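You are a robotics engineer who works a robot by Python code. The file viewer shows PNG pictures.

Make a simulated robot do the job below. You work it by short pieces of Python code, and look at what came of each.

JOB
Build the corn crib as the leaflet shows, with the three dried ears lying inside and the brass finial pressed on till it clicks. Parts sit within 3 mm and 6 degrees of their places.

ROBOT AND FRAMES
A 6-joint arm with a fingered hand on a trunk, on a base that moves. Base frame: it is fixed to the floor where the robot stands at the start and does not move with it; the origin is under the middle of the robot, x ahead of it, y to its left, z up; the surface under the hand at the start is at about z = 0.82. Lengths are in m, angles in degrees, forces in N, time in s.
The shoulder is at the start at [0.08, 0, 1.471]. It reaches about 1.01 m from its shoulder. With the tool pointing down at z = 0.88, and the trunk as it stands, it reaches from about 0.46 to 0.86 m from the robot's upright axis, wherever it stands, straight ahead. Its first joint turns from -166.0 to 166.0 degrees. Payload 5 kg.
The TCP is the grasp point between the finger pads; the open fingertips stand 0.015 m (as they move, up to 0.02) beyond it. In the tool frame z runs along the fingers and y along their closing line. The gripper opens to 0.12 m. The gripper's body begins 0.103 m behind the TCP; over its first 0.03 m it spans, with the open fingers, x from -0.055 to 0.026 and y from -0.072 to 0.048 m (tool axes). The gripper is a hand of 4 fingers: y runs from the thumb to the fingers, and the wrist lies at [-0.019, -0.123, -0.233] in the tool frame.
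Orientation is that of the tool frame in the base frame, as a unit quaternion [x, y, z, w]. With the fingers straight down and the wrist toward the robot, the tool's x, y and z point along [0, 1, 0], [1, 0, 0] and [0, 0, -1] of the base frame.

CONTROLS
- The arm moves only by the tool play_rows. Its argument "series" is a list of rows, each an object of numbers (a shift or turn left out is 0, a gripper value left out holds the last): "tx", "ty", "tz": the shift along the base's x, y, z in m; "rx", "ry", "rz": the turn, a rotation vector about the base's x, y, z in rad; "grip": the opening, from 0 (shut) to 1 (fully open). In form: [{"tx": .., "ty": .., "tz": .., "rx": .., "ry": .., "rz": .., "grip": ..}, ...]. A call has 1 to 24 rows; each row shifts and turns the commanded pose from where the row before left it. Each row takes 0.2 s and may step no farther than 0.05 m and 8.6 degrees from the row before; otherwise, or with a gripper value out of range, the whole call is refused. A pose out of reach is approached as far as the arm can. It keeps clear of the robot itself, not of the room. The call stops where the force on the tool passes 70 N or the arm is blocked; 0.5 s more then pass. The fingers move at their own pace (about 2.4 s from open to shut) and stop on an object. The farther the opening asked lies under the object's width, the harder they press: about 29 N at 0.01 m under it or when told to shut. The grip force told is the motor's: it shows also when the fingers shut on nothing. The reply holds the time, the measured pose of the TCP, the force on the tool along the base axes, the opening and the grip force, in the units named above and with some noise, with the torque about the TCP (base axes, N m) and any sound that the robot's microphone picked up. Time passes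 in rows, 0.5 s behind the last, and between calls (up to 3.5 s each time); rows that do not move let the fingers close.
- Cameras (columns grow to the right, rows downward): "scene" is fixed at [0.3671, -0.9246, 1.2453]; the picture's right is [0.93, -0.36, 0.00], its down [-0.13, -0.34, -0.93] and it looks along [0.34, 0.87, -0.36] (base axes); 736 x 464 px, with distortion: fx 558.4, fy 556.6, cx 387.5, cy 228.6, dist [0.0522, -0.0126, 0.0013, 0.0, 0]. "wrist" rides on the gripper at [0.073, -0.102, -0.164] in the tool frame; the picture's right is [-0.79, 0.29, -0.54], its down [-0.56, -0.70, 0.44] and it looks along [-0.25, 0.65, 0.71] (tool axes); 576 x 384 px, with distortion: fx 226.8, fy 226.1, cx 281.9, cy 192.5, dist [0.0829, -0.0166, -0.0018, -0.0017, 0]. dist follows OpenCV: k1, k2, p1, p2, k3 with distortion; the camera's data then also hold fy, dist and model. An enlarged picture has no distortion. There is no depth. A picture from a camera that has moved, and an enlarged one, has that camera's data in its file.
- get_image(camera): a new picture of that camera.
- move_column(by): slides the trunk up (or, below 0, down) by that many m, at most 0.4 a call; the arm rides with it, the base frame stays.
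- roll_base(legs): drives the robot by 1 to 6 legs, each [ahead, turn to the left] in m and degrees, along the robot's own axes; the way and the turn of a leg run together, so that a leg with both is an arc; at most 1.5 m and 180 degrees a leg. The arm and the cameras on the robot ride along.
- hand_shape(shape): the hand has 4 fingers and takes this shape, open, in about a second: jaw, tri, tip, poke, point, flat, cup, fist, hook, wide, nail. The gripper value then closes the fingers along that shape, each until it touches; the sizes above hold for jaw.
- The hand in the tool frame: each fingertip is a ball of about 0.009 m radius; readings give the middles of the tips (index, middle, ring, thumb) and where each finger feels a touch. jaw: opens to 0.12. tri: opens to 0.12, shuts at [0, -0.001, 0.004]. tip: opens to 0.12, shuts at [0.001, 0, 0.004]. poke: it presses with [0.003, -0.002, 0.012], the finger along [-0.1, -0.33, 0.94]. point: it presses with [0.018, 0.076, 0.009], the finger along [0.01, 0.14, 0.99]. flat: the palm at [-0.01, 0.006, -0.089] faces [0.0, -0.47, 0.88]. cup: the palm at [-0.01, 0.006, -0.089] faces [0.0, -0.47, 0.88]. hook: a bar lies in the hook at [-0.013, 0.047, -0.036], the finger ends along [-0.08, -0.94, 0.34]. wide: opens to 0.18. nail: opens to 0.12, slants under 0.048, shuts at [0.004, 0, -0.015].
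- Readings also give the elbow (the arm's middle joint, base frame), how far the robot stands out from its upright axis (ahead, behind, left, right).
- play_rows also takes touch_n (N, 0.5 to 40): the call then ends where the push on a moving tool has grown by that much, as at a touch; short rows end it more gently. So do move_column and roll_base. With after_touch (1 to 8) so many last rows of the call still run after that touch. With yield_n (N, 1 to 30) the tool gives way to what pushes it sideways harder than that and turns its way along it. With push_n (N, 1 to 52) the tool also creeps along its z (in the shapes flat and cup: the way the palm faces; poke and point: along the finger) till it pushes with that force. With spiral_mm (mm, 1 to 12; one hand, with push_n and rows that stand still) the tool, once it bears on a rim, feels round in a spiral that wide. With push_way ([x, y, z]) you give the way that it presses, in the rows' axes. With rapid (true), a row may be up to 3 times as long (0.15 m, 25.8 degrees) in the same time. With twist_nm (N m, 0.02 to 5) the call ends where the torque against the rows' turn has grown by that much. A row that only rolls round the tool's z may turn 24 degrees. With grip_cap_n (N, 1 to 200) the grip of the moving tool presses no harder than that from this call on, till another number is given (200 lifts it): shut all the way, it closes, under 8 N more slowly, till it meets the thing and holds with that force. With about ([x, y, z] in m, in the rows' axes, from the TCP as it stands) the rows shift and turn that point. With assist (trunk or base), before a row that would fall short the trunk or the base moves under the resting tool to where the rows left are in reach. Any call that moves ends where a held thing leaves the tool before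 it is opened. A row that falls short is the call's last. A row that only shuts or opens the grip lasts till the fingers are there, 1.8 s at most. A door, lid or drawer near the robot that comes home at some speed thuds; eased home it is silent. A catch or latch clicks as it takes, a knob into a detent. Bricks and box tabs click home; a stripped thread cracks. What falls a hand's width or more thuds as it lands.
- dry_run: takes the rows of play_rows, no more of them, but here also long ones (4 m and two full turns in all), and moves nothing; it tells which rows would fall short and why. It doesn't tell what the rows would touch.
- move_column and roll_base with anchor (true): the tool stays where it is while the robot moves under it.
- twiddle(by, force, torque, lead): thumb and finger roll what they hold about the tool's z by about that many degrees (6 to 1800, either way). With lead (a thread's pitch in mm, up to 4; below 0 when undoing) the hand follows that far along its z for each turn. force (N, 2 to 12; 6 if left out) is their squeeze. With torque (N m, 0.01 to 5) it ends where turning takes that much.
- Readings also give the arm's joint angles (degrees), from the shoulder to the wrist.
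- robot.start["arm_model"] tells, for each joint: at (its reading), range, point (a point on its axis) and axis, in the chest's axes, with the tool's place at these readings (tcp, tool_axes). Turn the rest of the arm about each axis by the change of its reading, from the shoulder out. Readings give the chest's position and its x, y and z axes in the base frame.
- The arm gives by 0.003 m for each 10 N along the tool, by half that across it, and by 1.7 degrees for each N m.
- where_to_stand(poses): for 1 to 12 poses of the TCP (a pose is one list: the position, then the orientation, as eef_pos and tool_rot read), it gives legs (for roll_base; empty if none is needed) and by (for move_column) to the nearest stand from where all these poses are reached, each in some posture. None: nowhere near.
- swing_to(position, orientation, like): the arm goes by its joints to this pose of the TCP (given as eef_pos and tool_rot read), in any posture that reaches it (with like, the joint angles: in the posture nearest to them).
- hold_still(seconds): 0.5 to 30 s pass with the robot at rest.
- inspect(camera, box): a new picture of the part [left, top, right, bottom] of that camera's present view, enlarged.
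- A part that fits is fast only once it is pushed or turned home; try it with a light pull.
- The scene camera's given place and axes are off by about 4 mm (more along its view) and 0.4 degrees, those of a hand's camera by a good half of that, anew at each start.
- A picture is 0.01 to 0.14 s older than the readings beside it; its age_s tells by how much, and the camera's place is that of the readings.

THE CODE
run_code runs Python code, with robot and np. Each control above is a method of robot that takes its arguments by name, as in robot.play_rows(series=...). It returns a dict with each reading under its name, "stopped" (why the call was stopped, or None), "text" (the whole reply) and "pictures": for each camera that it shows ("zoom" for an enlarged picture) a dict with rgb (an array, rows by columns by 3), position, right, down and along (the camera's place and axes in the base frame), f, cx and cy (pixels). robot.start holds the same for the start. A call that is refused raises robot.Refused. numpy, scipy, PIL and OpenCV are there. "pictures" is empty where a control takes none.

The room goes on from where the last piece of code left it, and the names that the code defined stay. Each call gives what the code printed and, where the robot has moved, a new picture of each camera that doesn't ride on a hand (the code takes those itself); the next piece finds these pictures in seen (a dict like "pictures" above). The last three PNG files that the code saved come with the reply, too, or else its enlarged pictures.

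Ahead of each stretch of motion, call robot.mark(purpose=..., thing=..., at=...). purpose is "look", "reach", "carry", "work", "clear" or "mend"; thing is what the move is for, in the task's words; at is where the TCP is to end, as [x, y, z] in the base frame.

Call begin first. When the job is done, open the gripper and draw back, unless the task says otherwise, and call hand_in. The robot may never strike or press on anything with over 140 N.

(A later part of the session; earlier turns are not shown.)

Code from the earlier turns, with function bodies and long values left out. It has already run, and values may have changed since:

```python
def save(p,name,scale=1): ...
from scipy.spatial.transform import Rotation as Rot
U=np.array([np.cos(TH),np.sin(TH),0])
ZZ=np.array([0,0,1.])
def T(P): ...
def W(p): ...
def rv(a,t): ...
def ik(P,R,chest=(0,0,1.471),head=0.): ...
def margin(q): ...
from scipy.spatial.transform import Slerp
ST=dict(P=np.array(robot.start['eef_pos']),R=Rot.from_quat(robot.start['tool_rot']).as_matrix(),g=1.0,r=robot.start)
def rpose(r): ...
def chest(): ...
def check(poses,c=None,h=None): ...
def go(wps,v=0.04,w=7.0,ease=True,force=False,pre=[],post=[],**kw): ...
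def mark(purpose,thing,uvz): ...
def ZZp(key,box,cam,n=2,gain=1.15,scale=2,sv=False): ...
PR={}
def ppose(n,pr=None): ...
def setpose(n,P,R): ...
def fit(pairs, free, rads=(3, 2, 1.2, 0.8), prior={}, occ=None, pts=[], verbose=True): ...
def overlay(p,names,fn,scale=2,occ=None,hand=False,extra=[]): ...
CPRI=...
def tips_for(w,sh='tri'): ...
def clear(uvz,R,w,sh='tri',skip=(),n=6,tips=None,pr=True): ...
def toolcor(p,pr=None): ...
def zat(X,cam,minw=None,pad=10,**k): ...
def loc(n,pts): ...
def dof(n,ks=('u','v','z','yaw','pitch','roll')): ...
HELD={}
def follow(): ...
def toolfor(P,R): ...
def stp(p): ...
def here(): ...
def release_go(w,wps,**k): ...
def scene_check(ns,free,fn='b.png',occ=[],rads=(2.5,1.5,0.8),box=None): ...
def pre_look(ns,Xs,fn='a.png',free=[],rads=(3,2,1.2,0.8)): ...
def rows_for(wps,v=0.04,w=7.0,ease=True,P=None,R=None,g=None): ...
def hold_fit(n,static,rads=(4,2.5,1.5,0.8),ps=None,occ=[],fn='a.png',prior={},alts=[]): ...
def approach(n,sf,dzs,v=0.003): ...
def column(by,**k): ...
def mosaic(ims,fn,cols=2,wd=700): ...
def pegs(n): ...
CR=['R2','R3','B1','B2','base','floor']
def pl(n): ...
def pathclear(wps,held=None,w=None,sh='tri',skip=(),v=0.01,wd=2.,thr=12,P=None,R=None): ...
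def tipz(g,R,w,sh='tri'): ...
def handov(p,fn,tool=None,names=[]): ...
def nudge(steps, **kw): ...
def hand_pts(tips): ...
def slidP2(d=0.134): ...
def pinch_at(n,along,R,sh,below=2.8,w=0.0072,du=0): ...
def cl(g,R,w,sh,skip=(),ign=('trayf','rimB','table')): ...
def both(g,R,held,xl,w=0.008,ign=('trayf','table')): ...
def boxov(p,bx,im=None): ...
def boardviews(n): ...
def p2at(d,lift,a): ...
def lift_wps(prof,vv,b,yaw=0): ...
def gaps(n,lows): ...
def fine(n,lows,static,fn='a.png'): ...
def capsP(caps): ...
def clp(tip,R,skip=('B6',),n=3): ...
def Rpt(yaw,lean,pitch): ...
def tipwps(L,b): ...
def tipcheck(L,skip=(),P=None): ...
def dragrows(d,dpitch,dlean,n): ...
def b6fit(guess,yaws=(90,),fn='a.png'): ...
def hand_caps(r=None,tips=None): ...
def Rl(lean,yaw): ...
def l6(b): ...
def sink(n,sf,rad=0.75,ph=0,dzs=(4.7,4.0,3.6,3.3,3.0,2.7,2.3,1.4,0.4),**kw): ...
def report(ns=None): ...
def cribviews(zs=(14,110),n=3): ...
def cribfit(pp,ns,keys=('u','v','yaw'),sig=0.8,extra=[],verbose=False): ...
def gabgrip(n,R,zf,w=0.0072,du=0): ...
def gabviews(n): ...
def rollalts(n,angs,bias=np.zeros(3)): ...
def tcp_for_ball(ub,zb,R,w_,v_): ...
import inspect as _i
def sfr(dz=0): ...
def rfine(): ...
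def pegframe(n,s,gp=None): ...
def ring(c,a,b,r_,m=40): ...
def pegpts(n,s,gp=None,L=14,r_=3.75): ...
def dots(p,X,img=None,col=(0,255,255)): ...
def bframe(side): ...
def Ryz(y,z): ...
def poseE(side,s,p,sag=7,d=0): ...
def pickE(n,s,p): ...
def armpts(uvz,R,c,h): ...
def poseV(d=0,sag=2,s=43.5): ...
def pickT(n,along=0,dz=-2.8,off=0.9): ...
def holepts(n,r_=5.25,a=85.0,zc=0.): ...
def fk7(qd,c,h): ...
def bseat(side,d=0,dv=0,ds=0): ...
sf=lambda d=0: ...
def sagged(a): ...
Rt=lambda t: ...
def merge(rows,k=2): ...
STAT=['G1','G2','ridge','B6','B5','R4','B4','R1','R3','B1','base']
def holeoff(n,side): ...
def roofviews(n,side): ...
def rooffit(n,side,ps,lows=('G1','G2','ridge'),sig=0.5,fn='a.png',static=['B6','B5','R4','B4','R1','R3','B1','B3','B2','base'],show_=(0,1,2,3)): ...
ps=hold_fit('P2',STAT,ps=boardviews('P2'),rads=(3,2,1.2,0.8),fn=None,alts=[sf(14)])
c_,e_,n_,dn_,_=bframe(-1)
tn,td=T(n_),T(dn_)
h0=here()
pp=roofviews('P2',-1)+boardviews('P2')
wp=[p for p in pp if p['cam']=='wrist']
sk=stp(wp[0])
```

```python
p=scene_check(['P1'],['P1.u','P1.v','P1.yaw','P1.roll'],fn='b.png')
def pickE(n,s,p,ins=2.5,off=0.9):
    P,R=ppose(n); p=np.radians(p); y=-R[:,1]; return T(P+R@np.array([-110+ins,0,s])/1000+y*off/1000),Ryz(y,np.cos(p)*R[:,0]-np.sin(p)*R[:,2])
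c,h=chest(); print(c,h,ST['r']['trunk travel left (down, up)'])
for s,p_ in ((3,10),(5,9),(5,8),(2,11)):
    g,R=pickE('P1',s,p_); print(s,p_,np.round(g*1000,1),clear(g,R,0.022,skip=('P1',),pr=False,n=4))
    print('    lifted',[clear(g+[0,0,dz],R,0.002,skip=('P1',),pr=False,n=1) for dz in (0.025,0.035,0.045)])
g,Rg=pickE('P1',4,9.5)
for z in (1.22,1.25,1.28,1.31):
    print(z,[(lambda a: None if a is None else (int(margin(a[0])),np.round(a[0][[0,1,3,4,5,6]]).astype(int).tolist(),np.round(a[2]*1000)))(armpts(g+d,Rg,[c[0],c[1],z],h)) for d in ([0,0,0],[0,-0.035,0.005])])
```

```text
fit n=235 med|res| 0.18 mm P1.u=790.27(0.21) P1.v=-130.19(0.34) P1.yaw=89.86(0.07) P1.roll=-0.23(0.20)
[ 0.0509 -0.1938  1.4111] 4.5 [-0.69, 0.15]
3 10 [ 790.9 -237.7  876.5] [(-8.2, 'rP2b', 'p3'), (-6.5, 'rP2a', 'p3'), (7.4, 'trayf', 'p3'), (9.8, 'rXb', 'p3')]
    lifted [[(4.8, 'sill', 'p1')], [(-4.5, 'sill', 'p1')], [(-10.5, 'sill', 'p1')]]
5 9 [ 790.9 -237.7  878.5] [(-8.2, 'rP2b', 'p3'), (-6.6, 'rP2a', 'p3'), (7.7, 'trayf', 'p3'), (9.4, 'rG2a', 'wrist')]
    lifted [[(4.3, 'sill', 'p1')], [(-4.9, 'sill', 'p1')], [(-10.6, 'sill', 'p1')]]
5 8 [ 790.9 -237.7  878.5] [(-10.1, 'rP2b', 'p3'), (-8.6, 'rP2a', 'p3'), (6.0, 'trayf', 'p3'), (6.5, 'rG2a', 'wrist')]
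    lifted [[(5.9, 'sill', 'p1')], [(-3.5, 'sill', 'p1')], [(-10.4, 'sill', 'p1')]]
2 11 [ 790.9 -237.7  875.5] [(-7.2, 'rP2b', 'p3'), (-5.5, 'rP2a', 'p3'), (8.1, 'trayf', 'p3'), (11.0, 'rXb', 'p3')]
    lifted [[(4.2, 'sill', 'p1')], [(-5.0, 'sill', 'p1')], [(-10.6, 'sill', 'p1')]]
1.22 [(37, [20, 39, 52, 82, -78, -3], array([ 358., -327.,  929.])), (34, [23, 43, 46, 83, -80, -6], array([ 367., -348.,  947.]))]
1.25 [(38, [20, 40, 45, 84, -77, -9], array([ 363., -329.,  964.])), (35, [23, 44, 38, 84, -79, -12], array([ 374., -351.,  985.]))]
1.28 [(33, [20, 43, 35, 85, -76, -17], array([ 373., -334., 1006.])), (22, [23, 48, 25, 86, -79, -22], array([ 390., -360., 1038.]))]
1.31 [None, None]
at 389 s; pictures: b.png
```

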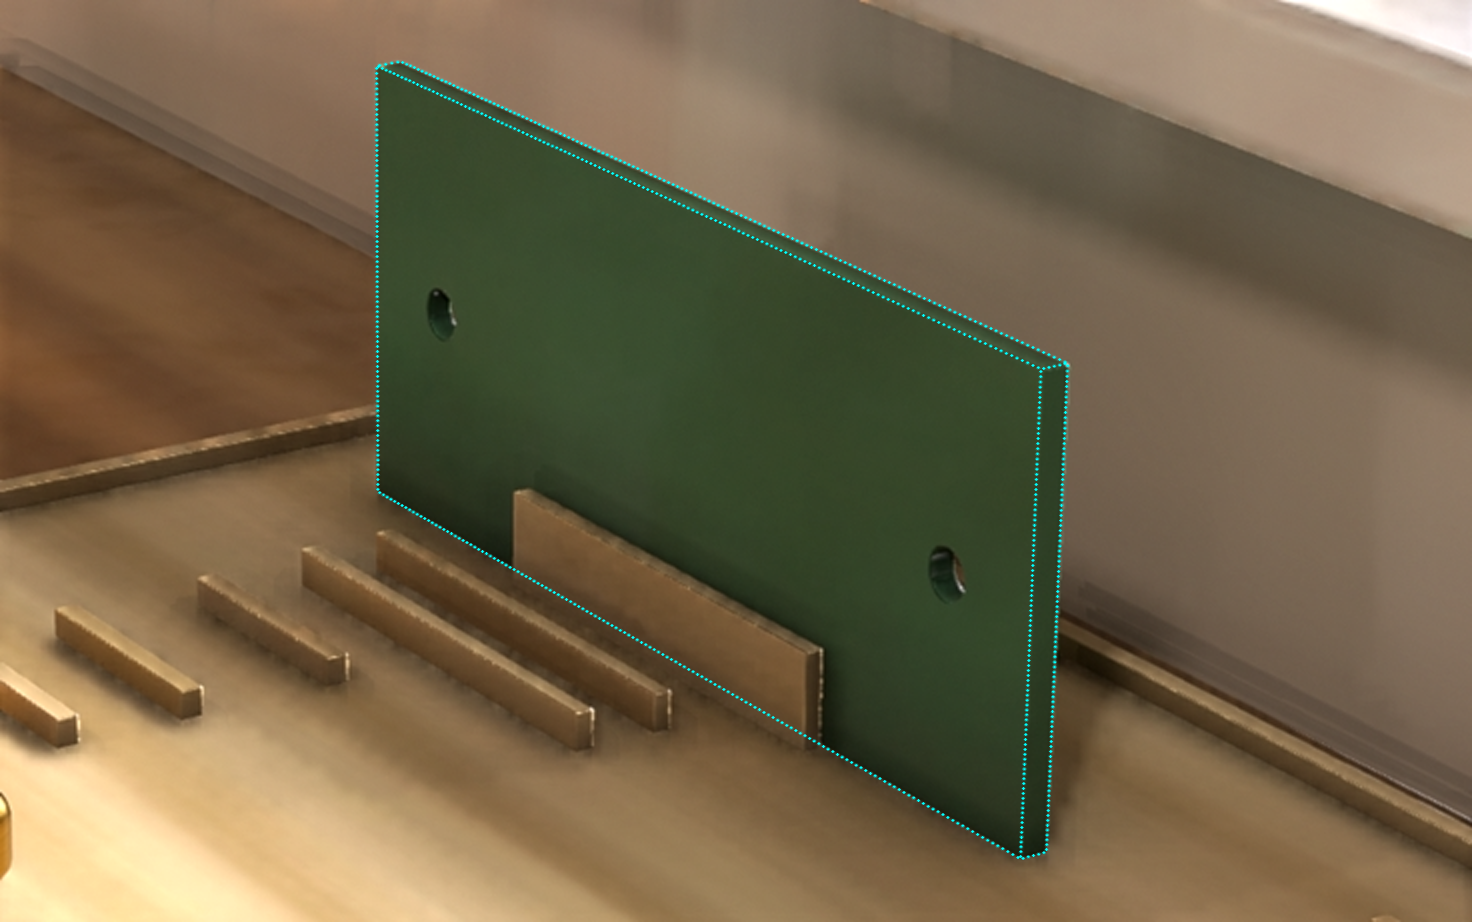

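```python
def placeE(s,p,ins,d,tilt=0,sag=0,dv=0):
    Pb,Rb=bseat(1,d,dv); Rb=Rb@rv([1,0,0],np.radians(tilt)*np.sign(Rb[:,1]@Rb[:,1])*-1); pr=np.radians(p); y=-Rb[:,1]
    return T(Pb+Rb@np.array([-110+ins,0,s])/1000+y*0.0009),Ryz(y,np.cos(pr)*Rb[:,0]-np.sin(pr)*Rb[:,2])@rv([1,0,0],np.radians(sag))
Pb,Rb=bseat(1); print(np.round([T(Rb[:,i]) for i in range(3)],2)); print(placeE(30,0,2,0,0)[0],placeE(30,0,2,0,6)[0])
for s,p_ in ((12,11),(14,10),(16,8),(20,6),(24,4),(28,2),(30,0),(32,0),(34,0)):
    ins=1.5+11.5*np.sin(np.radians(p_))*0.7
    g,R=pickE('P1',s,p_,ins); a=clear(g,R,0.02,skip=('P1',),pr=False,n=1)[0]
    sl=[clear(g+[0,dv,0.024],R,0.002,skip=('P1',),pr=False,n=1)[0][0] for dv in (0,-0.03,-0.06)]
    md=[]
    for w_ in (0.002,0.009):
        for d in np.arange(2,16,0.5):
            o=clear(*placeE(s,p_,ins,d,0,0,-0.6),w_,skip=('P1',),pr=False,n=1)[0]
            if o[0]>0.3: break
        md.append((d,o[1:]))
    print(s,p_,round(ins,1),'pick',a,'sill',sl,'min d',md)
```

```text
[[ 0.03  1.    0.  ]
 [ 0.47 -0.01  0.88]
 [ 0.88 -0.02 -0.47]]
[0.657  0.0559 0.9375] [0.6585 0.0558 0.9403]
12 11 3.0 pick (2.6, 'rP2b', 'p3') sill [-4.1, -4.1, 5.7] min d [(np.float64(13.5), ('G1', 'in')), (np.float64(15.5), ('G1', 'in'))]
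14 10 2.9 pick (2.6, 'rP2b', 'p3') sill [-4.5, -4.4, 4.8] min d [(np.float64(13.5), ('G1', 'in')), (np.float64(15.5), ('G1', 'in'))]
16 8 2.6 pick (0.8, 'rP2b', 'p3') sill [-3.5, -3.3, 5.1] min d [(np.float64(13.0), ('G1', 'in')), (np.float64(15.5), ('G1', 'in'))]
20 6 2.3 pick (1.0, 'rP2b', 'p3') sill [-4.2, -3.8, 3.4] min d [(np.float64(11.0), ('B5', 'i3')), (np.float64(14.5), ('B5', 'i3'))]
24 4 2.1 pick (1.2, 'rP2b', 'p3') sill [-4.9, -4.2, 1.5] min d [(np.float64(9.5), ('G1', 'in')), (np.float64(13.0), ('G1', 'in'))]
28 2 1.8 pick (1.4, 'rP2b', 'p3') sill [-5.6, -4.4, -0.5] min d [(np.float64(9.5), ('G1', 'in')), (np.float64(13.0), ('G1', 'in'))]
30 0 1.5 pick (-0.3, 'rP2b', 'p3') sill [-4.5, -3.2, -0.5] min d [(np.float64(9.5), ('G1', 'in')), (np.float64(13.0), ('G1', 'in'))]
32 0 1.5 pick (1.7, 'rP2b', 'p3') sill [-6.2, -4.7, -2.5] min d [(np.float64(8.5), ('B5', 'm3')), (np.float64(12.0), ('B5', 'm3'))]
34 0 1.5 pick (3.7, 'rP2b', 'p3') sill [-7.7, -6.0, -4.5] min d [(np.float64(9.5), ('B5', 'm3')), (np.float64(13.0), ('B5', 'm3'))]
at 389 s; pictures: none, as the robot has not moved
```

```python
for s,p_ in ((25.5,4),(24,5),(27,3)):
    ins=1.8
    g,R=pickE('P1',s,p_,ins); print(s,p_,'pick',clear(g,R,0.02,skip=('P1',),pr=False,n=4))
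    for L_,ph in ((24,5),(26,7),(28,8)):
        print('   lift',L_,ph,clear(g+[0,0,L_/1000],rv(U,np.radians(ph))@R,0.002,skip=('P1',),pr=False,n=3))
    for tl in (0,6):
        print('   tilt',tl,[(d,[clear(*placeE(s,p_,ins,d,tl,2,-0.6),w_,skip=('P1',),pr=False,n=1)[0] for w_ in (0.002,0.007)]) for d in (7,9,11)])
g,Rg=pickE('P1',25.5,4,1.8); print(T(Rg[:,2]),T((rv(U,np.radians(7))@Rg)[:,2]))
c,h=chest(); gpre=g+[-0.05,-0.028,0.010]
qa=ik(ST['P'],ST['R'],c,h)[0]; qb=ik(W(gpre+[0,0,0.15]),Rg,c,h)[0]; print(qa,qb)
for t in np.linspace(0,1,9):
    P_,R_=fk7(qa+(qb-qa)*t,c,h); print(round(t,2),np.round(T(P_)*1000),clear(T(P_),R_,0.022,pr=False,n=1))
for z in (1.38,1.41,1.44): print(z,[(lambda a: None if a is None else (int(margin(a[0])),np.round(a[0][[0,1,3,4,5,6]]).astype(int).tolist()))(armpts(*placeE(25.5,4,1.8,d,5,3),[c[0],c[1],z],h)) for d in (9,30)])
print(hand_caps(tips=np.array(tips_for(0.002)))[-8:])
```

```text
25.5 4 pick [(2.7, 'rP2b', 'p3'), (3.8, 'rP2a', 'p3'), (15.4, 'rG2a', 'wrist'), (16.0, 'rG2b', 'wrist')]
   lift 24 5 [(1.1, 'sill', 'p1'), (17.3, 'rP2b', 'p3'), (17.9, 'rP2a', 'p3')]
   lift 26 7 [(2.3, 'sill', 'p1'), (15.6, 'rP2b', 'p3'), (16.0, 'rP2a', 'p3')]
   lift 28 8 [(1.9, 'sill', 'p1'), (15.8, 'rP2b', 'p3'), (16.1, 'rP2a', 'p3')]
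   tilt 0 [(7, [(-1.5, 'G1', 'in'), (-2.1, 'G1', 'in')]), (9, [(0.5, 'G1', 'in'), (-1.6, 'G1', 'in')]), (11, [(1.2, 'G1', 'in'), (0.0, 'G1', 'in')])]
   tilt 6 [(7, [(1.2, 'G1', 'mn'), (-0.5, 'G1', 'in')]), (9, [(1.9, 'G1', 'in'), (0.8, 'G1', 'mn')]), (11, [(2.7, 'B5', 'm2'), (1.7, 'G1', 'in')])]
24 5 pick [(3.1, 'rP2b', 'p3'), (4.3, 'rP2a', 'p3'), (16.4, 'sill', 'p1'), (16.7, 'rG2a', 'wrist')]
   lift 24 5 [(1.0, 'sill', 'p1'), (17.6, 'rP2b', 'p3'), (18.3, 'rP2a', 'p3')]
   lift 26 7 [(2.1, 'sill', 'p1'), (15.9, 'rP2b', 'p3'), (16.4, 'rP2a', 'p3')]
   lift 28 8 [(1.8, 'sill', 'p1'), (16.1, 'rP2b', 'p3'), (16.5, 'rP2a', 'p3')]
   tilt 0 [(7, [(-1.5, 'G1', 'in'), (-2.3, 'G1', 'in')]), (9, [(0.5, 'G1', 'in'), (-2.0, 'G1', 'in')]), (11, [(1.0, 'G1', 'in'), (0.0, 'G1', 'in')])]
   tilt 6 [(7, [(1.0, 'G1', 'in'), (-0.7, 'G1', 'in')]), (9, [(1.5, 'G1', 'in'), (0.8, 'G1', 'mn')]), (11, [(2.9, 'G1', 'in'), (1.2, 'G1', 'in')])]
27 3 pick [(2.3, 'rP2b', 'p3'), (3.3, 'rP2a', 'p3'), (14.0, 'rG2a', 'wrist'), (14.7, 'rG2b', 'wrist')]
   lift 24 5 [(1.2, 'sill', 'p1'), (17.0, 'rP2b', 'p3'), (17.4, 'rP2a', 'p3')]
   lift 26 7 [(2.4, 'sill', 'p1'), (15.3, 'rP2b', 'p3'), (15.6, 'rP2a', 'p3')]
   lift 28 8 [(1.8, 'sill', 'i1'), (15.5, 'rP2b', 'p3'), (15.7, 'rP2a', 'p3')]
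   tilt 0 [(7, [(-1.4, 'G1', 'in'), (-1.5, 'G1', 'in')]), (9, [(0.5, 'G1', 'in'), (-1.5, 'G1', 'in')]), (11, [(1.8, 'G1', 'in'), (0.0, 'G1', 'in')])]
   tilt 6 [(7, [(0.9, 'B5', 'm3'), (-0.3, 'B5', 'm3')]), (9, [(1.8, 'B5', 'm3'), (0.6, 'B5', 'm3')]), (11, [(2.3, 'B5', 'm2'), (1.5, 'B5', 'm3')])]
[ 0.0028  0.9976 -0.0698] [0.0028 0.9986 0.0523]
[-83.3571   4.6164   0.      78.6007 -80.1797 -77.7439 -85.6624] [ 24.4298  33.409    0.      56.8232  86.9649 -82.3555  -1.8682]
0.0 [443. 168. 922.] [(22.5, 'P2', 'in')]
0.12 [505.  92. 836.] [(-52.3, 'table', 'm1')]
0.25 [527.  33. 765.] [(-96.9, 'table', 'm2')]
0.38 [532.   4. 722.] [(-114.7, 'table', 'm3')]
0.5 [546.  -2. 717.] [(-129.2, 'table', 'm3')]
0.62 [586.  -7. 754.] [(-94.4, 'table', 'mn')]
0.75 [648. -42. 831.] [(-17.7, 'table', 'mn')]
0.88 [ 710. -127.  937.] [(12.7, 'P1', 'p3')]
1.0 [ 740. -266. 1059.] [(54.7, 'sill', 'p3')]
1.38 [(9, [-7, 33, 63, 61, -105, 114]), (8, [-7, 35, 63, 61, -106, 116])]
1.41 [(12, [-7, 33, 57, 60, -103, 110]), (11, [-7, 35, 57, 60, -104, 111])]
1.44 [(15, [-7, 34, 50, 59, -100, 104]), (14, [-7, 36, 51, 59, -101, 106])]
[(array([ 0.   , -0.038, -0.112]), array([ 0.   , -0.036, -0.074]), 0.0175), (array([ 0.   , -0.036, -0.074]), array([ 0.   , -0.037, -0.058]), 0.014), (array([ 0.   , -0.037, -0.058]), array([ 0.    , -0.0263, -0.0174]), 0.012), (array([ 0.    , -0.0263, -0.0174]), array([ 0.    , -0.01  ,  0.0035]), 0.01), (array([ 0.011,  0.033, -0.093]), array([ 0.0058, -0.052 , -0.138 ]), 0.0165), (array([-0.015,  0.033, -0.093]), array([-0.015, -0.052, -0.138]), 0.0165), (array([-0.042,  0.033, -0.093]), array([-0.0366, -0.052 , -0.138 ]), 0.0165), (array([-0.019, -0.072, -0.165]), array([-0.019, -0.123, -0.233]), 0.042)]
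at 389 s; pictures: none, as the robot has not moved
```

```python
g,Rg=pickE('P1',25.5,4,1.8); gpre=g+[-0.05,-0.028,0.010]; gtop=gpre+[0,0,0.15]
qb=ik(W(gtop),Rg,c,h)[0]; h0=here()
def mk(bump):
    wps=[]
    for t,pos in ((0.1,(0.44,0.11,0.955)),(0.25,(0.475,0.02,0.99)),(0.4,(0.53,-0.06,1.01)),(0.55,(0.585,-0.125,1.02)),(0.7,(0.64,-0.18,1.03)),(0.85,(0.695,-0.23,1.045))):
        q=qa+(qb-qa)*t; q[5]+=bump*np.sin(np.pi*t); wps.append((np.array(pos),fk7(q,c,h)[1],0.022))
    return wps+[(gtop,Rg,0.022)]
for bump in (0,25,40,50):
    wps=mk(bump); rows,poses=rows_for(wps,v=0.042,w=7.5); Q=np.array([ik(P_,R_,c,h)[0] for P_,R_,_ in poses])
    print(bump,len(rows),np.round(abs(np.diff(Q,axis=0)).max(0)),check(poses).min(),np.round(Q[len(Q)//2]))
wps=mk(35); pathclear(wps,thr=60)
rows,poses=rows_for(wps,v=0.042,w=7.5); print(len(rows)); print(robot.dry_run(series=rows[:24])['text'])
for dz in (0.15,0.1,0.05,0): print(clear(gpre+[0,0,dz],Rg,0.022,pr=False,n=3))
```

```text
0 36 [5. 2. 0. 6. 6. 5. 5.] -14 [ -15.   29.    0.  106.   10. -128.  -48.]
25 36 [5. 2. 0. 8. 6. 3. 5.] 5 [ -12.   15.    0.  125.   14. -110.  -48.]
40 37 [5. 3. 0. 9. 7. 1. 5.] 10 [-12.   4.   0. 133.  15. -92. -52.]
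50 37 [ 6.  3.  0. 10.  7.  1.  5.] 9 [-10.  -4.   0. 135.  18. -78. -55.]
hand {'P2': (14.3, 'in', [455, 73, 970]), 'table': (25.7, 'm1', [442, 164, 924]), 'B6': (37.5, 'in', [458, 64, 973]), 'B4': (40.4, 'in', [442, 164, 924]), 'B1': (46.3, 'm2', [442, 164, 924]), 'base': (48.9, 'm2', [442, 164, 924]), 'G1': (23.4, 'm2', [462, 54, 977]), 'R4': (35.4, 'in', [449, 86, 964]), 'R3': (53.0, 'i2', [441, 124, 947]), 'G1pegs': (32.2, 'mn', [462, 54, 977]), 'sill': (54.0, 'p3', [741, -266, 1059])}
reach 11
36
every row is in reach
fingertips at the last pose, as now bent (base frame): [[0.649, -0.035, 1.027], [0.664, -0.052, 1.025], [0.654, -0.1, 1.086], [0.625, -0.07, 1.021]]
[(54.0, 'sill', 'p3'), (82.5, 'wall', 'm1'), (115.7, 'P1', 'rP')]
[(28.2, 'sill', 'm1'), (75.6, 'P1', 'm3'), (82.5, 'wall', 'm1')]
[(23.0, 'sill', 'm1'), (34.0, 'P1', 'mn'), (60.7, 'rP2a', 'p3')]
[(11.6, 'rP2a', 'p3'), (16.8, 'rP2b', 'p3'), (23.7, 'P1', 'in')]
at 389 s; pictures: scene
```

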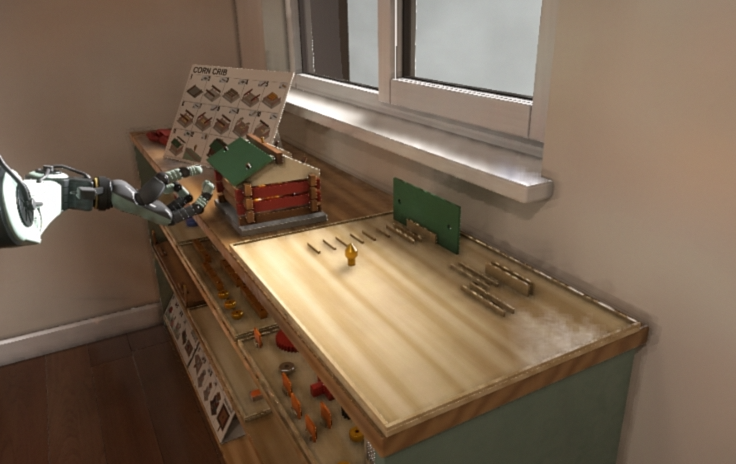

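```python
wps=mk(38); wps[0]=(np.array([0.422,0.11,0.957]),)+wps[0][1:]; wps[1]=(np.array([0.455,0.015,0.995]),)+wps[1][1:]; wps[2]=(np.array([0.52,-0.065,1.012]),)+wps[2][1:]
pathclear(wps,thr=40)
mark('reach','back roof board',g)
r=go(wps,v=0.044,w=7.8)
if not r['stopped']:
    r=column(-0.15)
    ps=pre_look(['P1'],[loc('P1',[[s*x,0,z] for x in (40,110) for z in (-46,46)]) for s in (-1,1)],free=['P1.u','P1.v','P1.yaw','P1.roll'])
```

```text
hand {'P2': (22.9, 'in', [441, 164, 924]), 'table': (26.3, 'm1', [441, 164, 924]), 'B6': (39.4, 'in', [441, 164, 924])}
reach 8
t 393.9 uvz [ 0.6288 -0.1677  1.0306] err [-0.1  1.3  2.6] [ 0.67 -0.09 -0.16] F [ 0.6 -0.7 -0.5] M [-0.01  0.   -0.03] w 0.0224 gf 0.0 
t 396.6 uvz [ 0.7424 -0.2667  1.0589] err [ 1.6 -0.3 -0.1] [ 0.33 -0.36 -0.55] F [0.7 0.1 0.8] M [-0.01  0.01 -0.04] w 0.0224 gf 0.0 
t 398.9 uvz [ 0.7411 -0.2663  0.9107] err [0.3 0.1 1.7] [ 0.28 -0.3  -0.62] F [ 0.1  0.4 -0.5] M [ 0.    0.02 -0.05] w 0.0224 gf 0.2 
[0.0513, -0.1944, 1.2606]
fit n=212 med|res| 0.16 mm P1.u=789.94(0.85) P1.v=-128.71(1.19) P1.yaw=90.02(0.26) P1.roll=0.06(0.25)
   stop [ 0.1  -0.42 -0.52 -0.04  0.   -0.01] true-cmd [ 0.42 -0.3   1.2 ] [ 0.21 -0.27 -0.6 ]
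at 399 s; pictures: scene, a.png
```

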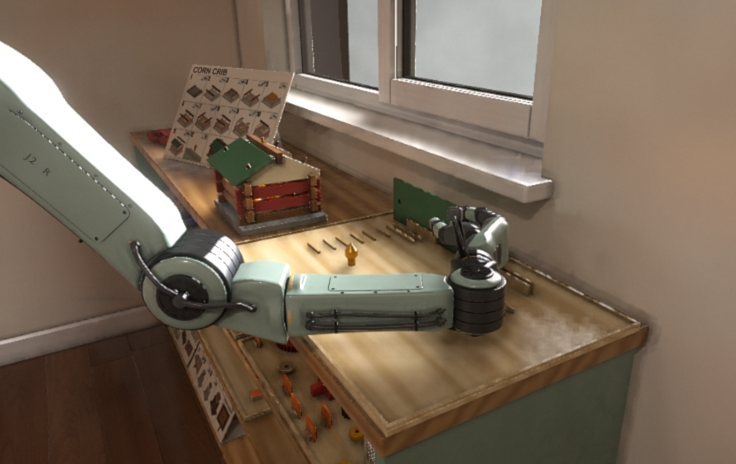

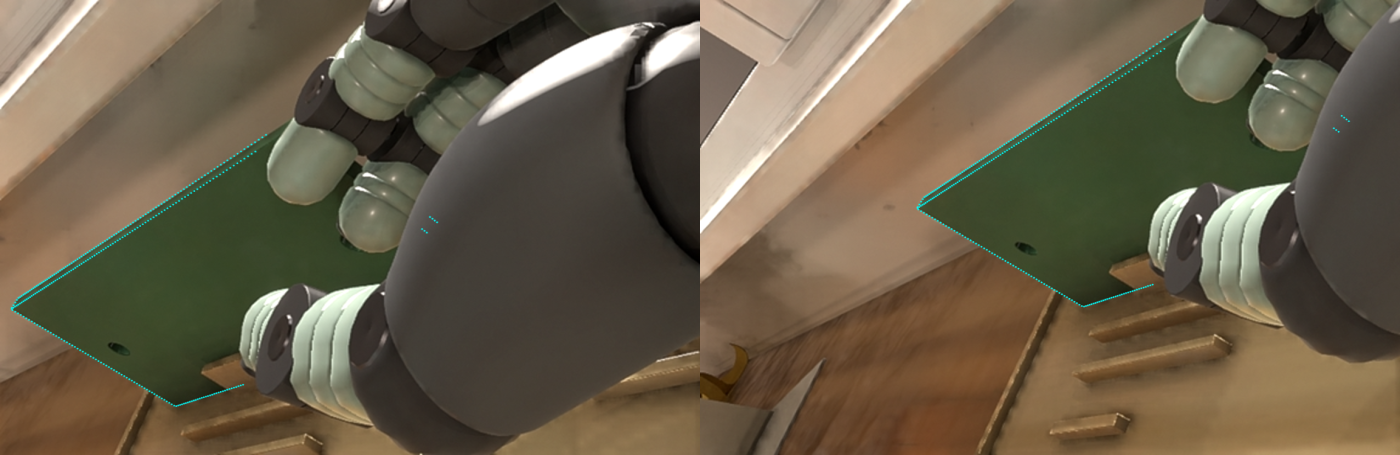

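```python
p=ZZp('s1',[400,170,580,350],'scene',n=3); overlay(p,['P1'],'a.png',hand=True)
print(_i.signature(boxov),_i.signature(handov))
pw=ZZp('w1',[0,0,576,384],'wrist',n=2); save(pw,'b.png',2)
```

```text
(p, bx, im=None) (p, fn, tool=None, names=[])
at 399 s; pictures: a.png, b.png
```

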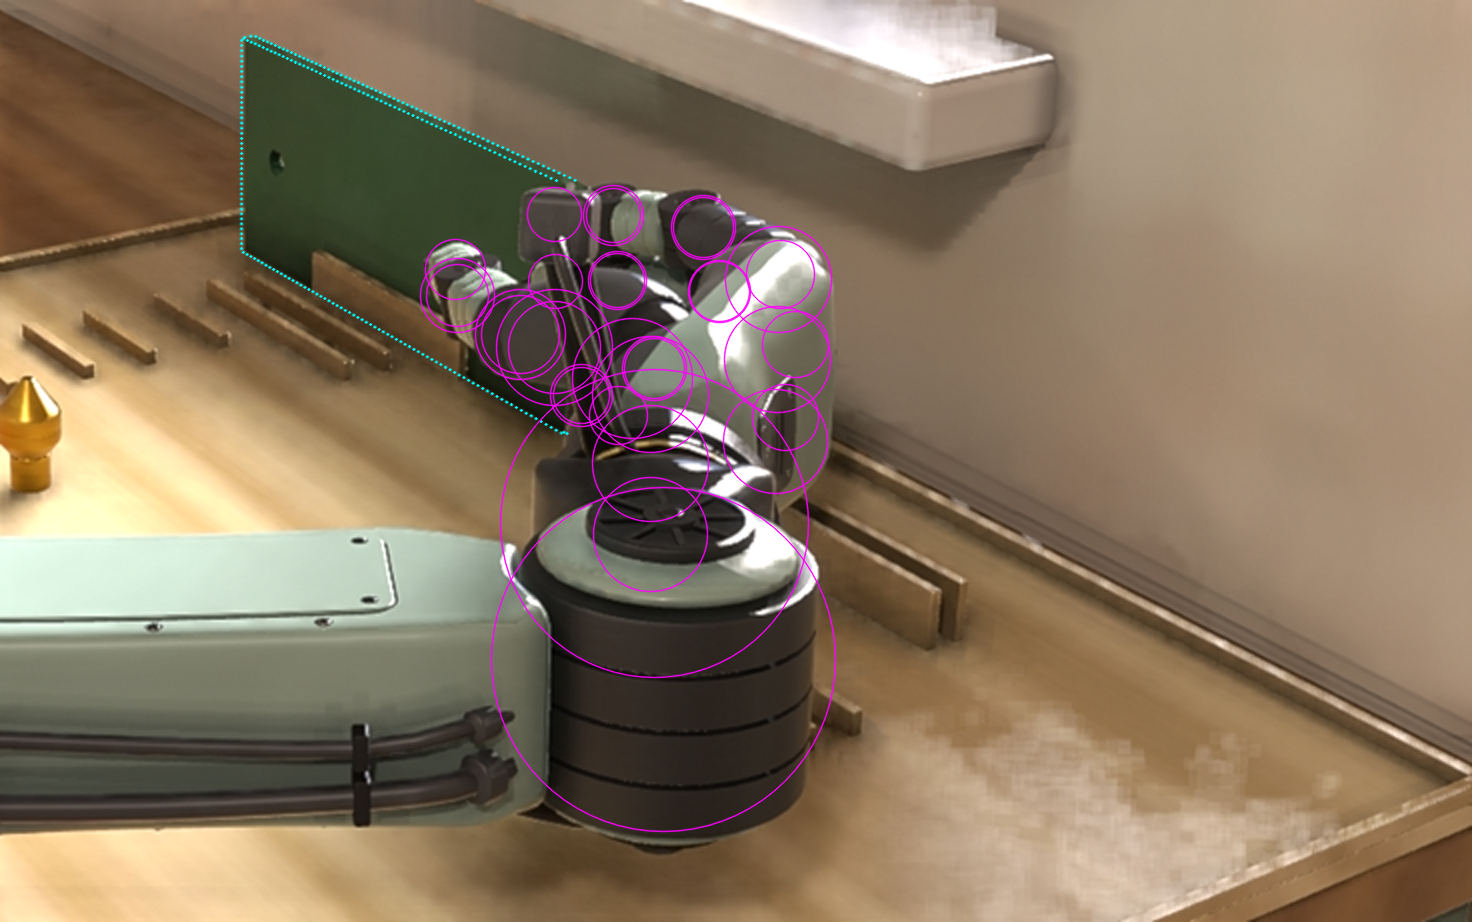

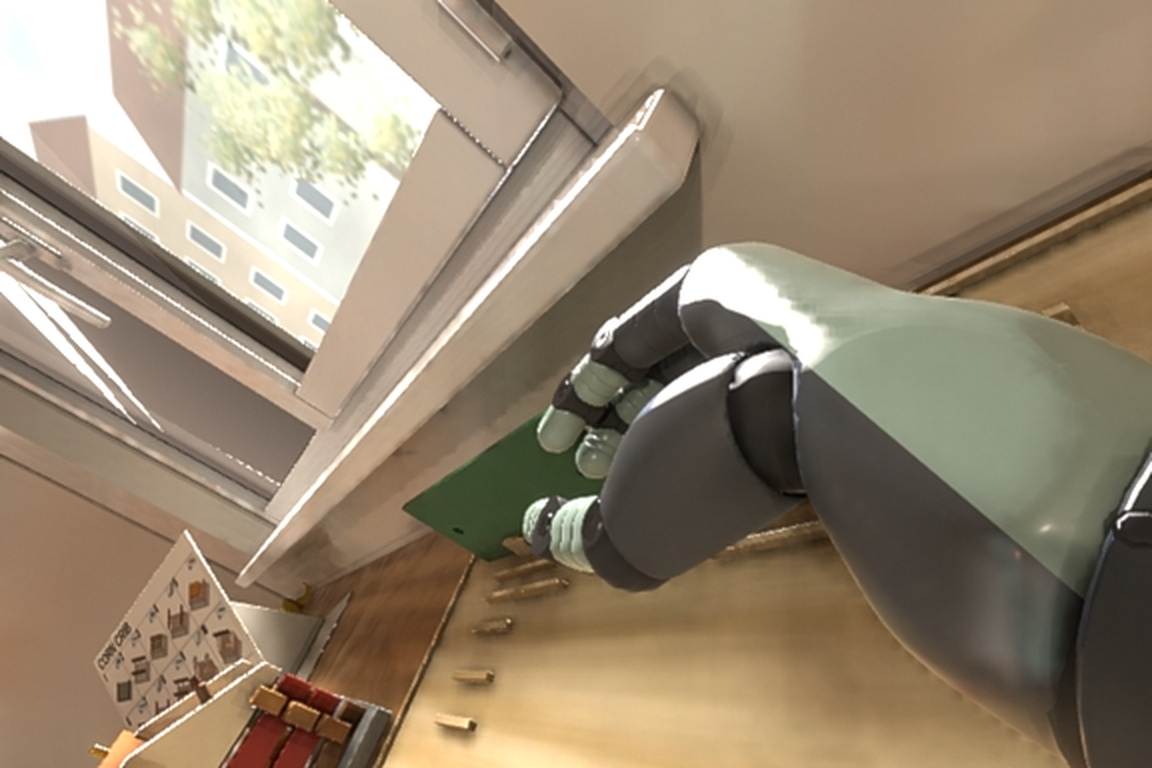

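```python
PR['P1.v']=-130.3
g,Rg=pickE('P1',25.5,4,1.8); Rc_=rv(ZZ,np.radians(0.5))@Rg
wps=[(g+[-0.012,-0.028,0.008],Rc_,0.022,0.02),(g+[-0.0005,-0.016,0.004],Rc_,0.022,0.012)]
pathclear(wps,thr=15)
r=go(wps)
pp=[zat(loc('P1',[[s*x,0,z] for x in (70,110) for z in (-46,46)]),cam,minw=mw,n=4) for s in (-1,1) for cam,mw in (('wrist',110),('scene',122))]
ps=[p for p in pp if p['cam']=='wrist']; sk=stp(ps[0]); fr=['P1.u','P1.v','P1.yaw','P1.roll']
fit([(p,['P1']) for p in pp],sk+fr,rads=(3,2,1.2,0.8),prior={**{k:CPRI[k] for k in sk},**{k:(PR[k],1.5) for k in fr}}); P,R=toolcor(ps[0]); print('true-cmd',T(P-ST['P'])*1000,np.degrees(T(Rot.from_matrix(R@ST['R'].T).as_rotvec())))
mosaic([dots(p,holepts('P1'),overlay(p,['P1'],None)) for p in pp],'a.png')
```

```text
hand {'rP2a': (7.8, 'p3', [790, -254, 903]), 'rP2b': (6.7, 'p3', [790, -254, 903]), 'P1': (8.0, 'in', [768, -266, 908]), 'sill': (12.3, 'p1', [784, -261, 905])}
reach 33
t 400.4 uvz [ 0.7895 -0.2551  0.9031] err [-0.9 -0.6  0.1] [ 0.33  0.13 -0.5 ] F [-0.1 -0.2  0.2] M [0.03 0.04 0.  ] w 0.0224 gf 0.1 
fit n=604 med|res| 0.15 mm P1.u=790.10(0.14) P1.v=-130.57(0.22) P1.yaw=89.90(0.04) P1.roll=-0.01(0.11)
true-cmd [ 0.4767 -1.2353  0.6176] [ 0.3139 -0.0027 -0.5437]
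at 400 s; pictures: scene, a.png
```

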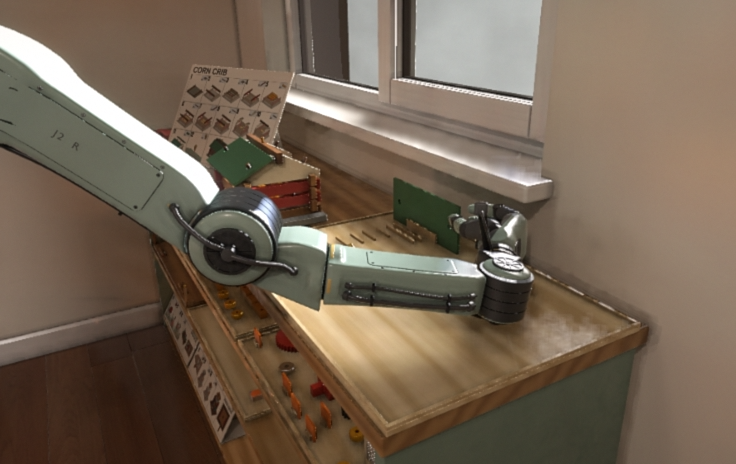

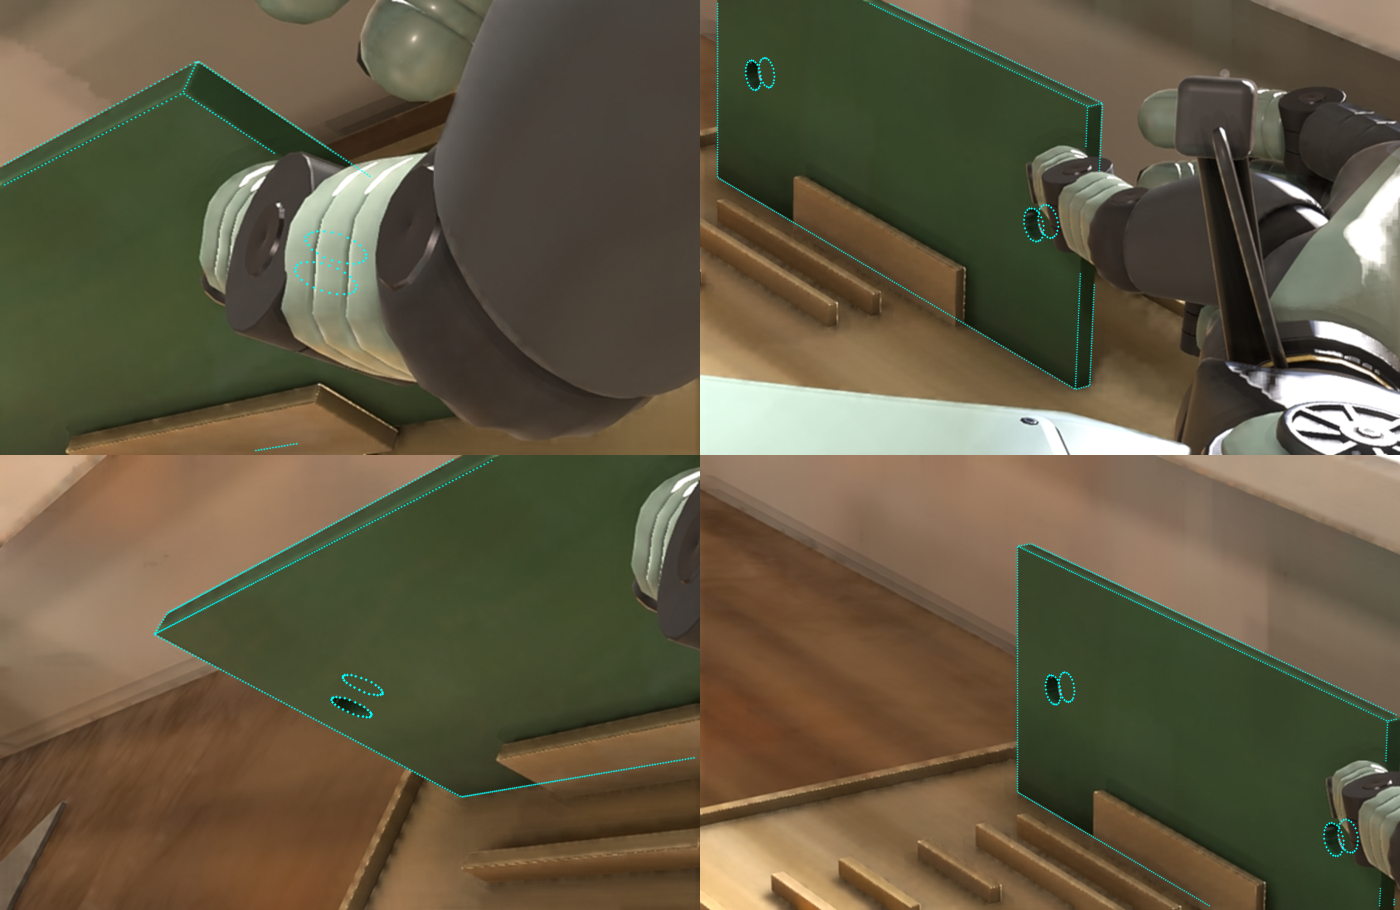

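```python
g,Rg=pickE('P1',26,4,2.0,0.5); b=T(P-ST['P']); Rc_=rv(ZZ,np.radians(0.5-2.8))@rv(U,np.radians(-0.3))@Rg
clear(g,Rc_,0.016,skip=('P1',),n=3)
r=go([(g-b,Rc_,0.016,0.008)],post=[dict(grip=0.0),{},{}],grip_cap_n=200)
def eviews(n):
    pp=[zat(loc(n,[[s*x,0,z] for x in (70,110) for z in (-46,46)]),cam,minw=mw,n=3) for s in (-1,1) for cam,mw in (('wrist',110),('scene',122))]
    return [p for p in pp if p]
ps=hold_fit('P1',[],ps=eviews('P1'),rads=(3,2,1.2,0.8))
```

```text
[ 790.4 -238.6  899.5] [(3.2, 'rP2b', 'p3'), (4.3, 'rP2a', 'p3'), (16.6, 'sill', 'p1')]
t 402.9 uvz [ 0.7904 -0.2381  0.9   ] err [ 0.5 -0.8  1.1] [ 0.28  0.01 -0.34] F [-0.4  0.2  0.1] M [ 0.01 -0.04  0.02] w 0.0014 gf 29.4 
    touch: [[0.0125, 0.0031, 0.0037], [-0.0149, 0.0023, 0.0041], -, [0.0001, -0.0029, 0.005]]
score (np.float64(0.92), np.float64(0.81)) P1 u 791.25 v -129.76 z 873.19 yaw 89.95 pitch -0.03 roll 1.50 | stop [ 0.7 -0.3 -1.2 -0.  -0.  -0.1] true-cmd [ 1.2 -1.  -0.1]
in hand [-18.0295  -5.4678 109.9925] [-142.86  -85.08  -35.72]
at 403 s; pictures: scene, a.png
```

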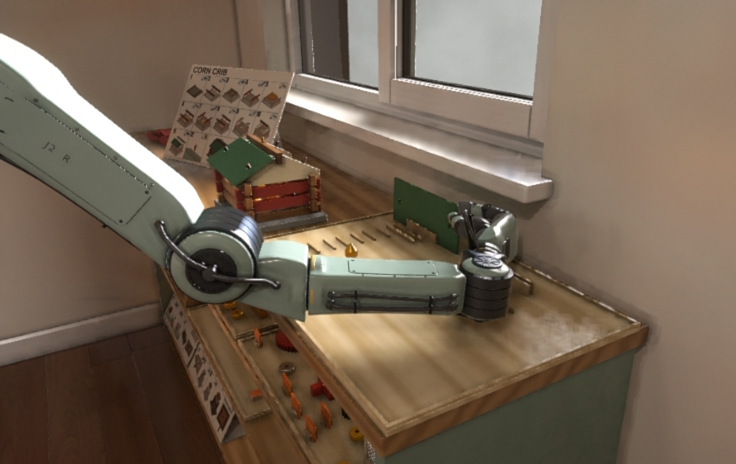

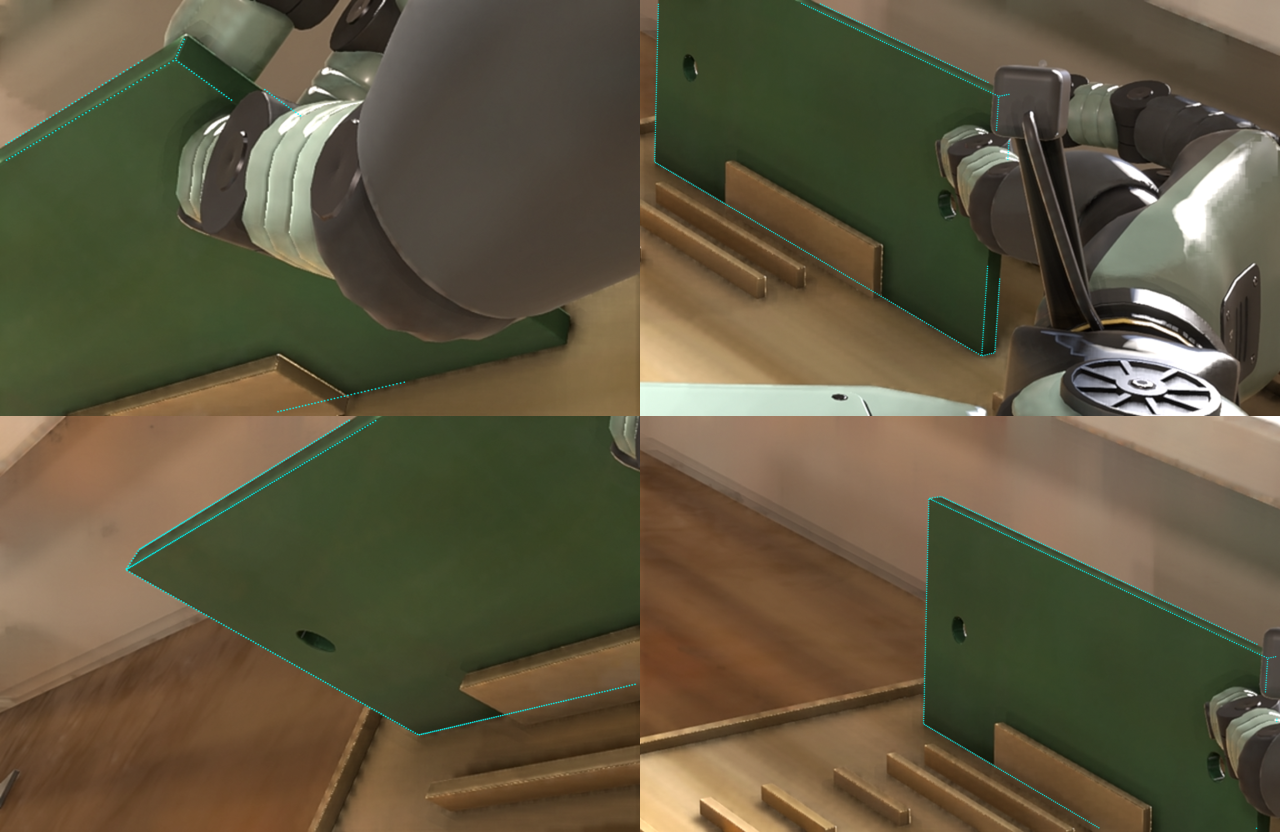

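```python
def inh(n):
    R=HELD['R']; P=HELD['P']; x=R[:,0]; 
    f=np.array(ST['r']['fingertips']); dep=[round(float((q-P)@x*1000+110),1) for q in f[[0,1,3]]]; ss=[round(float((q-P)@R[:,2]*1000),1) for q in f[[0,1,3]]]
    print('p',round(np.degrees(np.arcsin(x[0])),2),'toward thumb',round(np.degrees(np.arcsin(-x[1])),2),'twist',round(np.degrees(np.arcsin(R[1,2])),2),'depth i,m,t',dep,'s',ss)
inh('P1')
mark('carry','back roof board',placeE(26,4,1.5,9)[0])
gP,RP=here(),ST['R'].copy()
r=go([(gP+[0,0,0.016],rv(U,np.radians(4))@RP,None,0.006)],w=2)
follow(); Pc,Rc=ppose('P1'); ct=rpose(ST['r'])[0]
alts=[(ct+rv(U,np.radians(-a))@(Pc-ct),rv(U,np.radians(-a))@Rc) for a in (1.5,3,4.5,6,8)]
ps=hold_fit('P1',[],ps=eviews('P1'),rads=(4,2.5,1.5,0.8),alts=alts); inh('P1')
```

```text
p 4.0 toward thumb 2.87 twist 1.51 depth i,m,t [5.9, 4.0, 4.7] s [37.2, 10.8, 25.2]
t 404.4 uvz [ 0.7905 -0.2375  0.9156] err [ 0.6 -0.2  0.7] [ 0.31 -0.05 -0.57] F [-0.8  1.1 -0.3] M [-0.07 -0.01  0.  ] w 0.0 gf 29.1 
    touch: [[0.012, 0.0031, 0.0044], [-0.0103, 0.0032, 0.0043], -, [0.0012, -0.0032, 0.0039]]
score (np.float64(0.99), np.float64(0.98)) P1 u 791.30 v -128.01 z 895.98 yaw 90.31 pitch -2.89 roll 0.93 | stop [ 1.  -0.2 -0.7 -0.  -0.  -0. ] true-cmd [ 1.6 -0.4  0. ]
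in hand [-19.0062  -5.9257 109.5926] [-129.99  -85.65  -49.07]
p 2.85 toward thumb 3.29 twist 1.02 depth i,m,t [5.5, 4.0, 5.3] s [36.0, 14.1, 25.8]
at 404 s; pictures: scene, a.png
```

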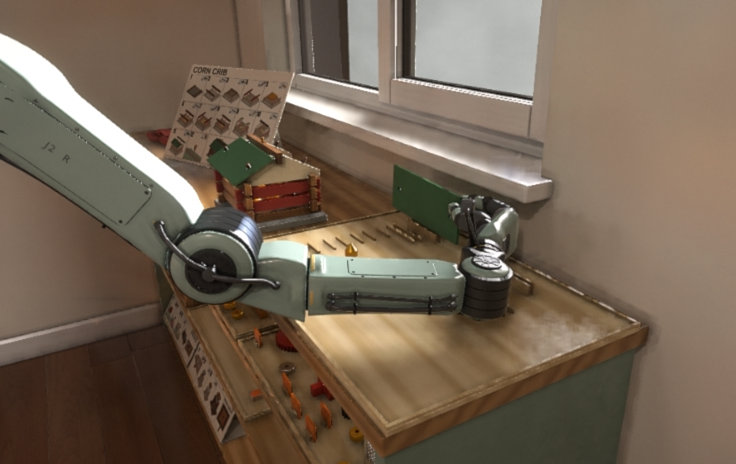

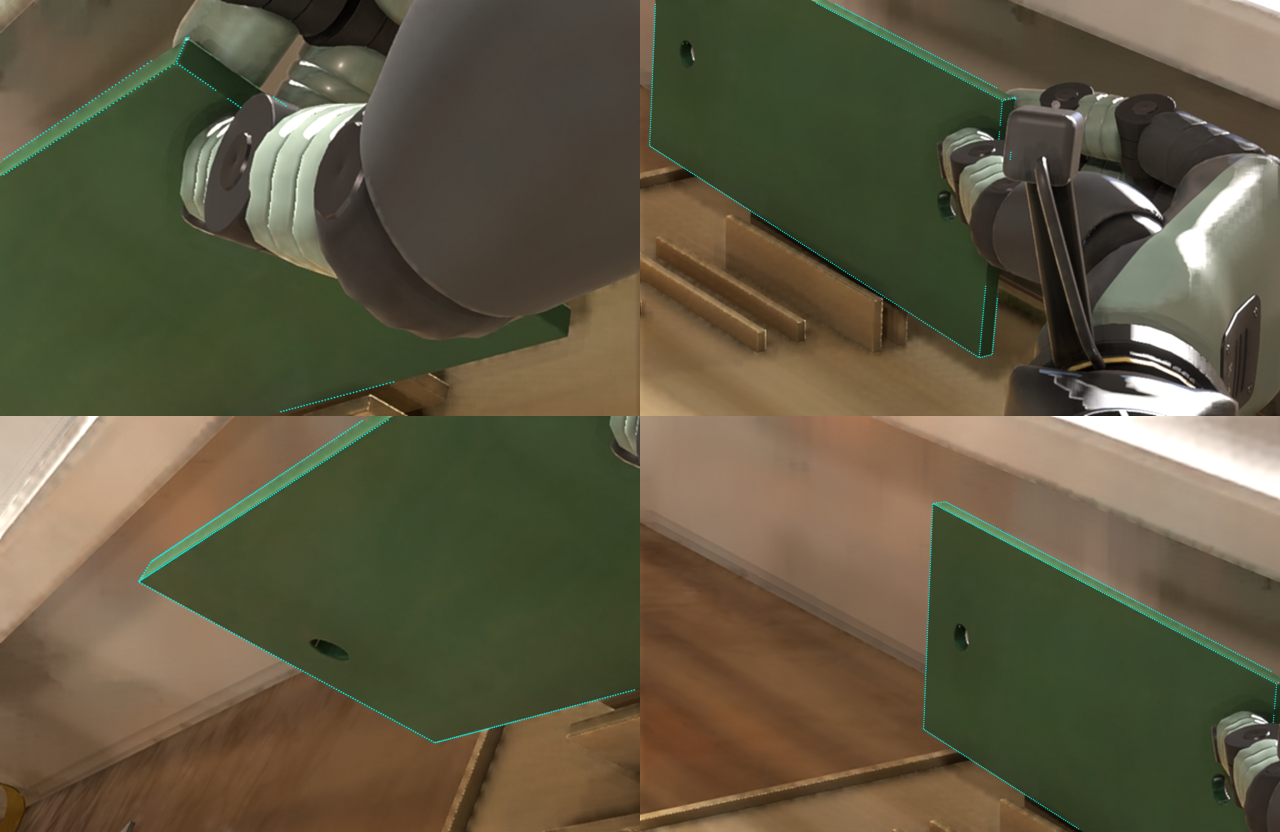

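```python
TILT=[5.5]
def sfb(d=0,tilt=None,dv=-0.5):
    Pb,Rb=bseat(1,d,dv); return Pb,Rb@rv([1,0,0],-np.radians(TILT[0] if tilt is None else tilt))
sf=sfb
HELD0=dict(HELD); h0=here(); Rn=ST['R'].copy()
w1=[(h0+[-0.001,0,0.005],Rn,None,0.005),(h0+[-0.018,0,0.007],Rn,None,0.015),(np.array([0.725,-0.21,0.928]),Rn)]
pathclear(w1,held='P1',w=0.002,thr=20)
sagged(3.0)
gH,RH=toolfor(*sf(30)); print(gH,np.round([T(RH[:,i]) for i in range(3)],2))
sl=Slerp([0,1],Rot.from_matrix([Rn,RH])); Rs=lambda t: sl(t).as_matrix()
w2=[(np.array([0.712,-0.14,1.07]),Rs(0.35)),(np.array([0.695,-0.05,1.045]),Rs(0.72)),(gH+[0.012,-0.02,0.032],RH),(gH,RH,None,0.014)]
P1_=W([0.725,-0.21,1.078]); c2=[c[0],c[1],1.411]
rows,poses=rows_for(w2,P=P1_,R=Rn,v=0.035,w=6.5); print(len(rows),check(poses,c2,h))
r_=ST['r']; ST['r']=dict(r_); ST['r']['chest position']=c2; pathclear(w2,held='P1',w=0.002,thr=40,P=P1_,R=Rn); ST['r']=r_
for dz in (0,0.03,0.06,0.09): print(clear([0.725,-0.21,0.928+dz],Rn,0.002,skip=('P1',),pr=False,n=2))
```

```text
hand {'sill': (6.9, 'p1', [784, -237, 920]), 'rP2b': (16.3, 'p3', [784, -237, 920]), 'rP2a': (17.1, 'p3', [784, -237, 920])}
part {'rP1a': (5.2, [784, -237, 920]), 'rP1b': (10.1, [784, -237, 920])}
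reach 39
[0.6678 0.0544 0.97  ] [[ 0.93  0.02 -0.37]
 [-0.37  0.01 -0.93]
 [-0.02  1.    0.01]]
22 [39 38 37 35 33 31 28 25 23 20 17 15 12 11  9  8  8  7  8  9 10 11]
hand {'G1pegs': (13.7, 'mn', [668, 54, 970]), 'G1': (15.4, 'm3', [668, 54, 970]), 'B5': (16.6, 'm2', [668, 54, 970]), 'R4': (32.0, 'i2', [668, 54, 970]), 'B3': (39.8, 'm2', [668, 54, 970])}
part {'ridge': (23.2, [668, 54, 970]), 'G2pegs': (26.2, [668, 54, 970]), 'pin': (22.9, [668, 54, 970]), 'G2': (25.5, [668, 54, 970]), 'G1': (25.6, [668, 54, 970]), 'G1pegs': (27.8, [668, 54, 970])}
reach 7
[(36.1, 'rXb', 'p3'), (36.4, 'rP2a', 'p3')]
[(48.0, 'sill', 'm1'), (61.3, 'rP2a', 'p3')]
[(47.9, 'sill', 'm1'), (89.0, 'rP2a', 'p3')]
[(53.3, 'sill', 'm1'), (107.4, 'wall', 'm1')]
at 404 s; pictures: none, as the robot has not moved
```

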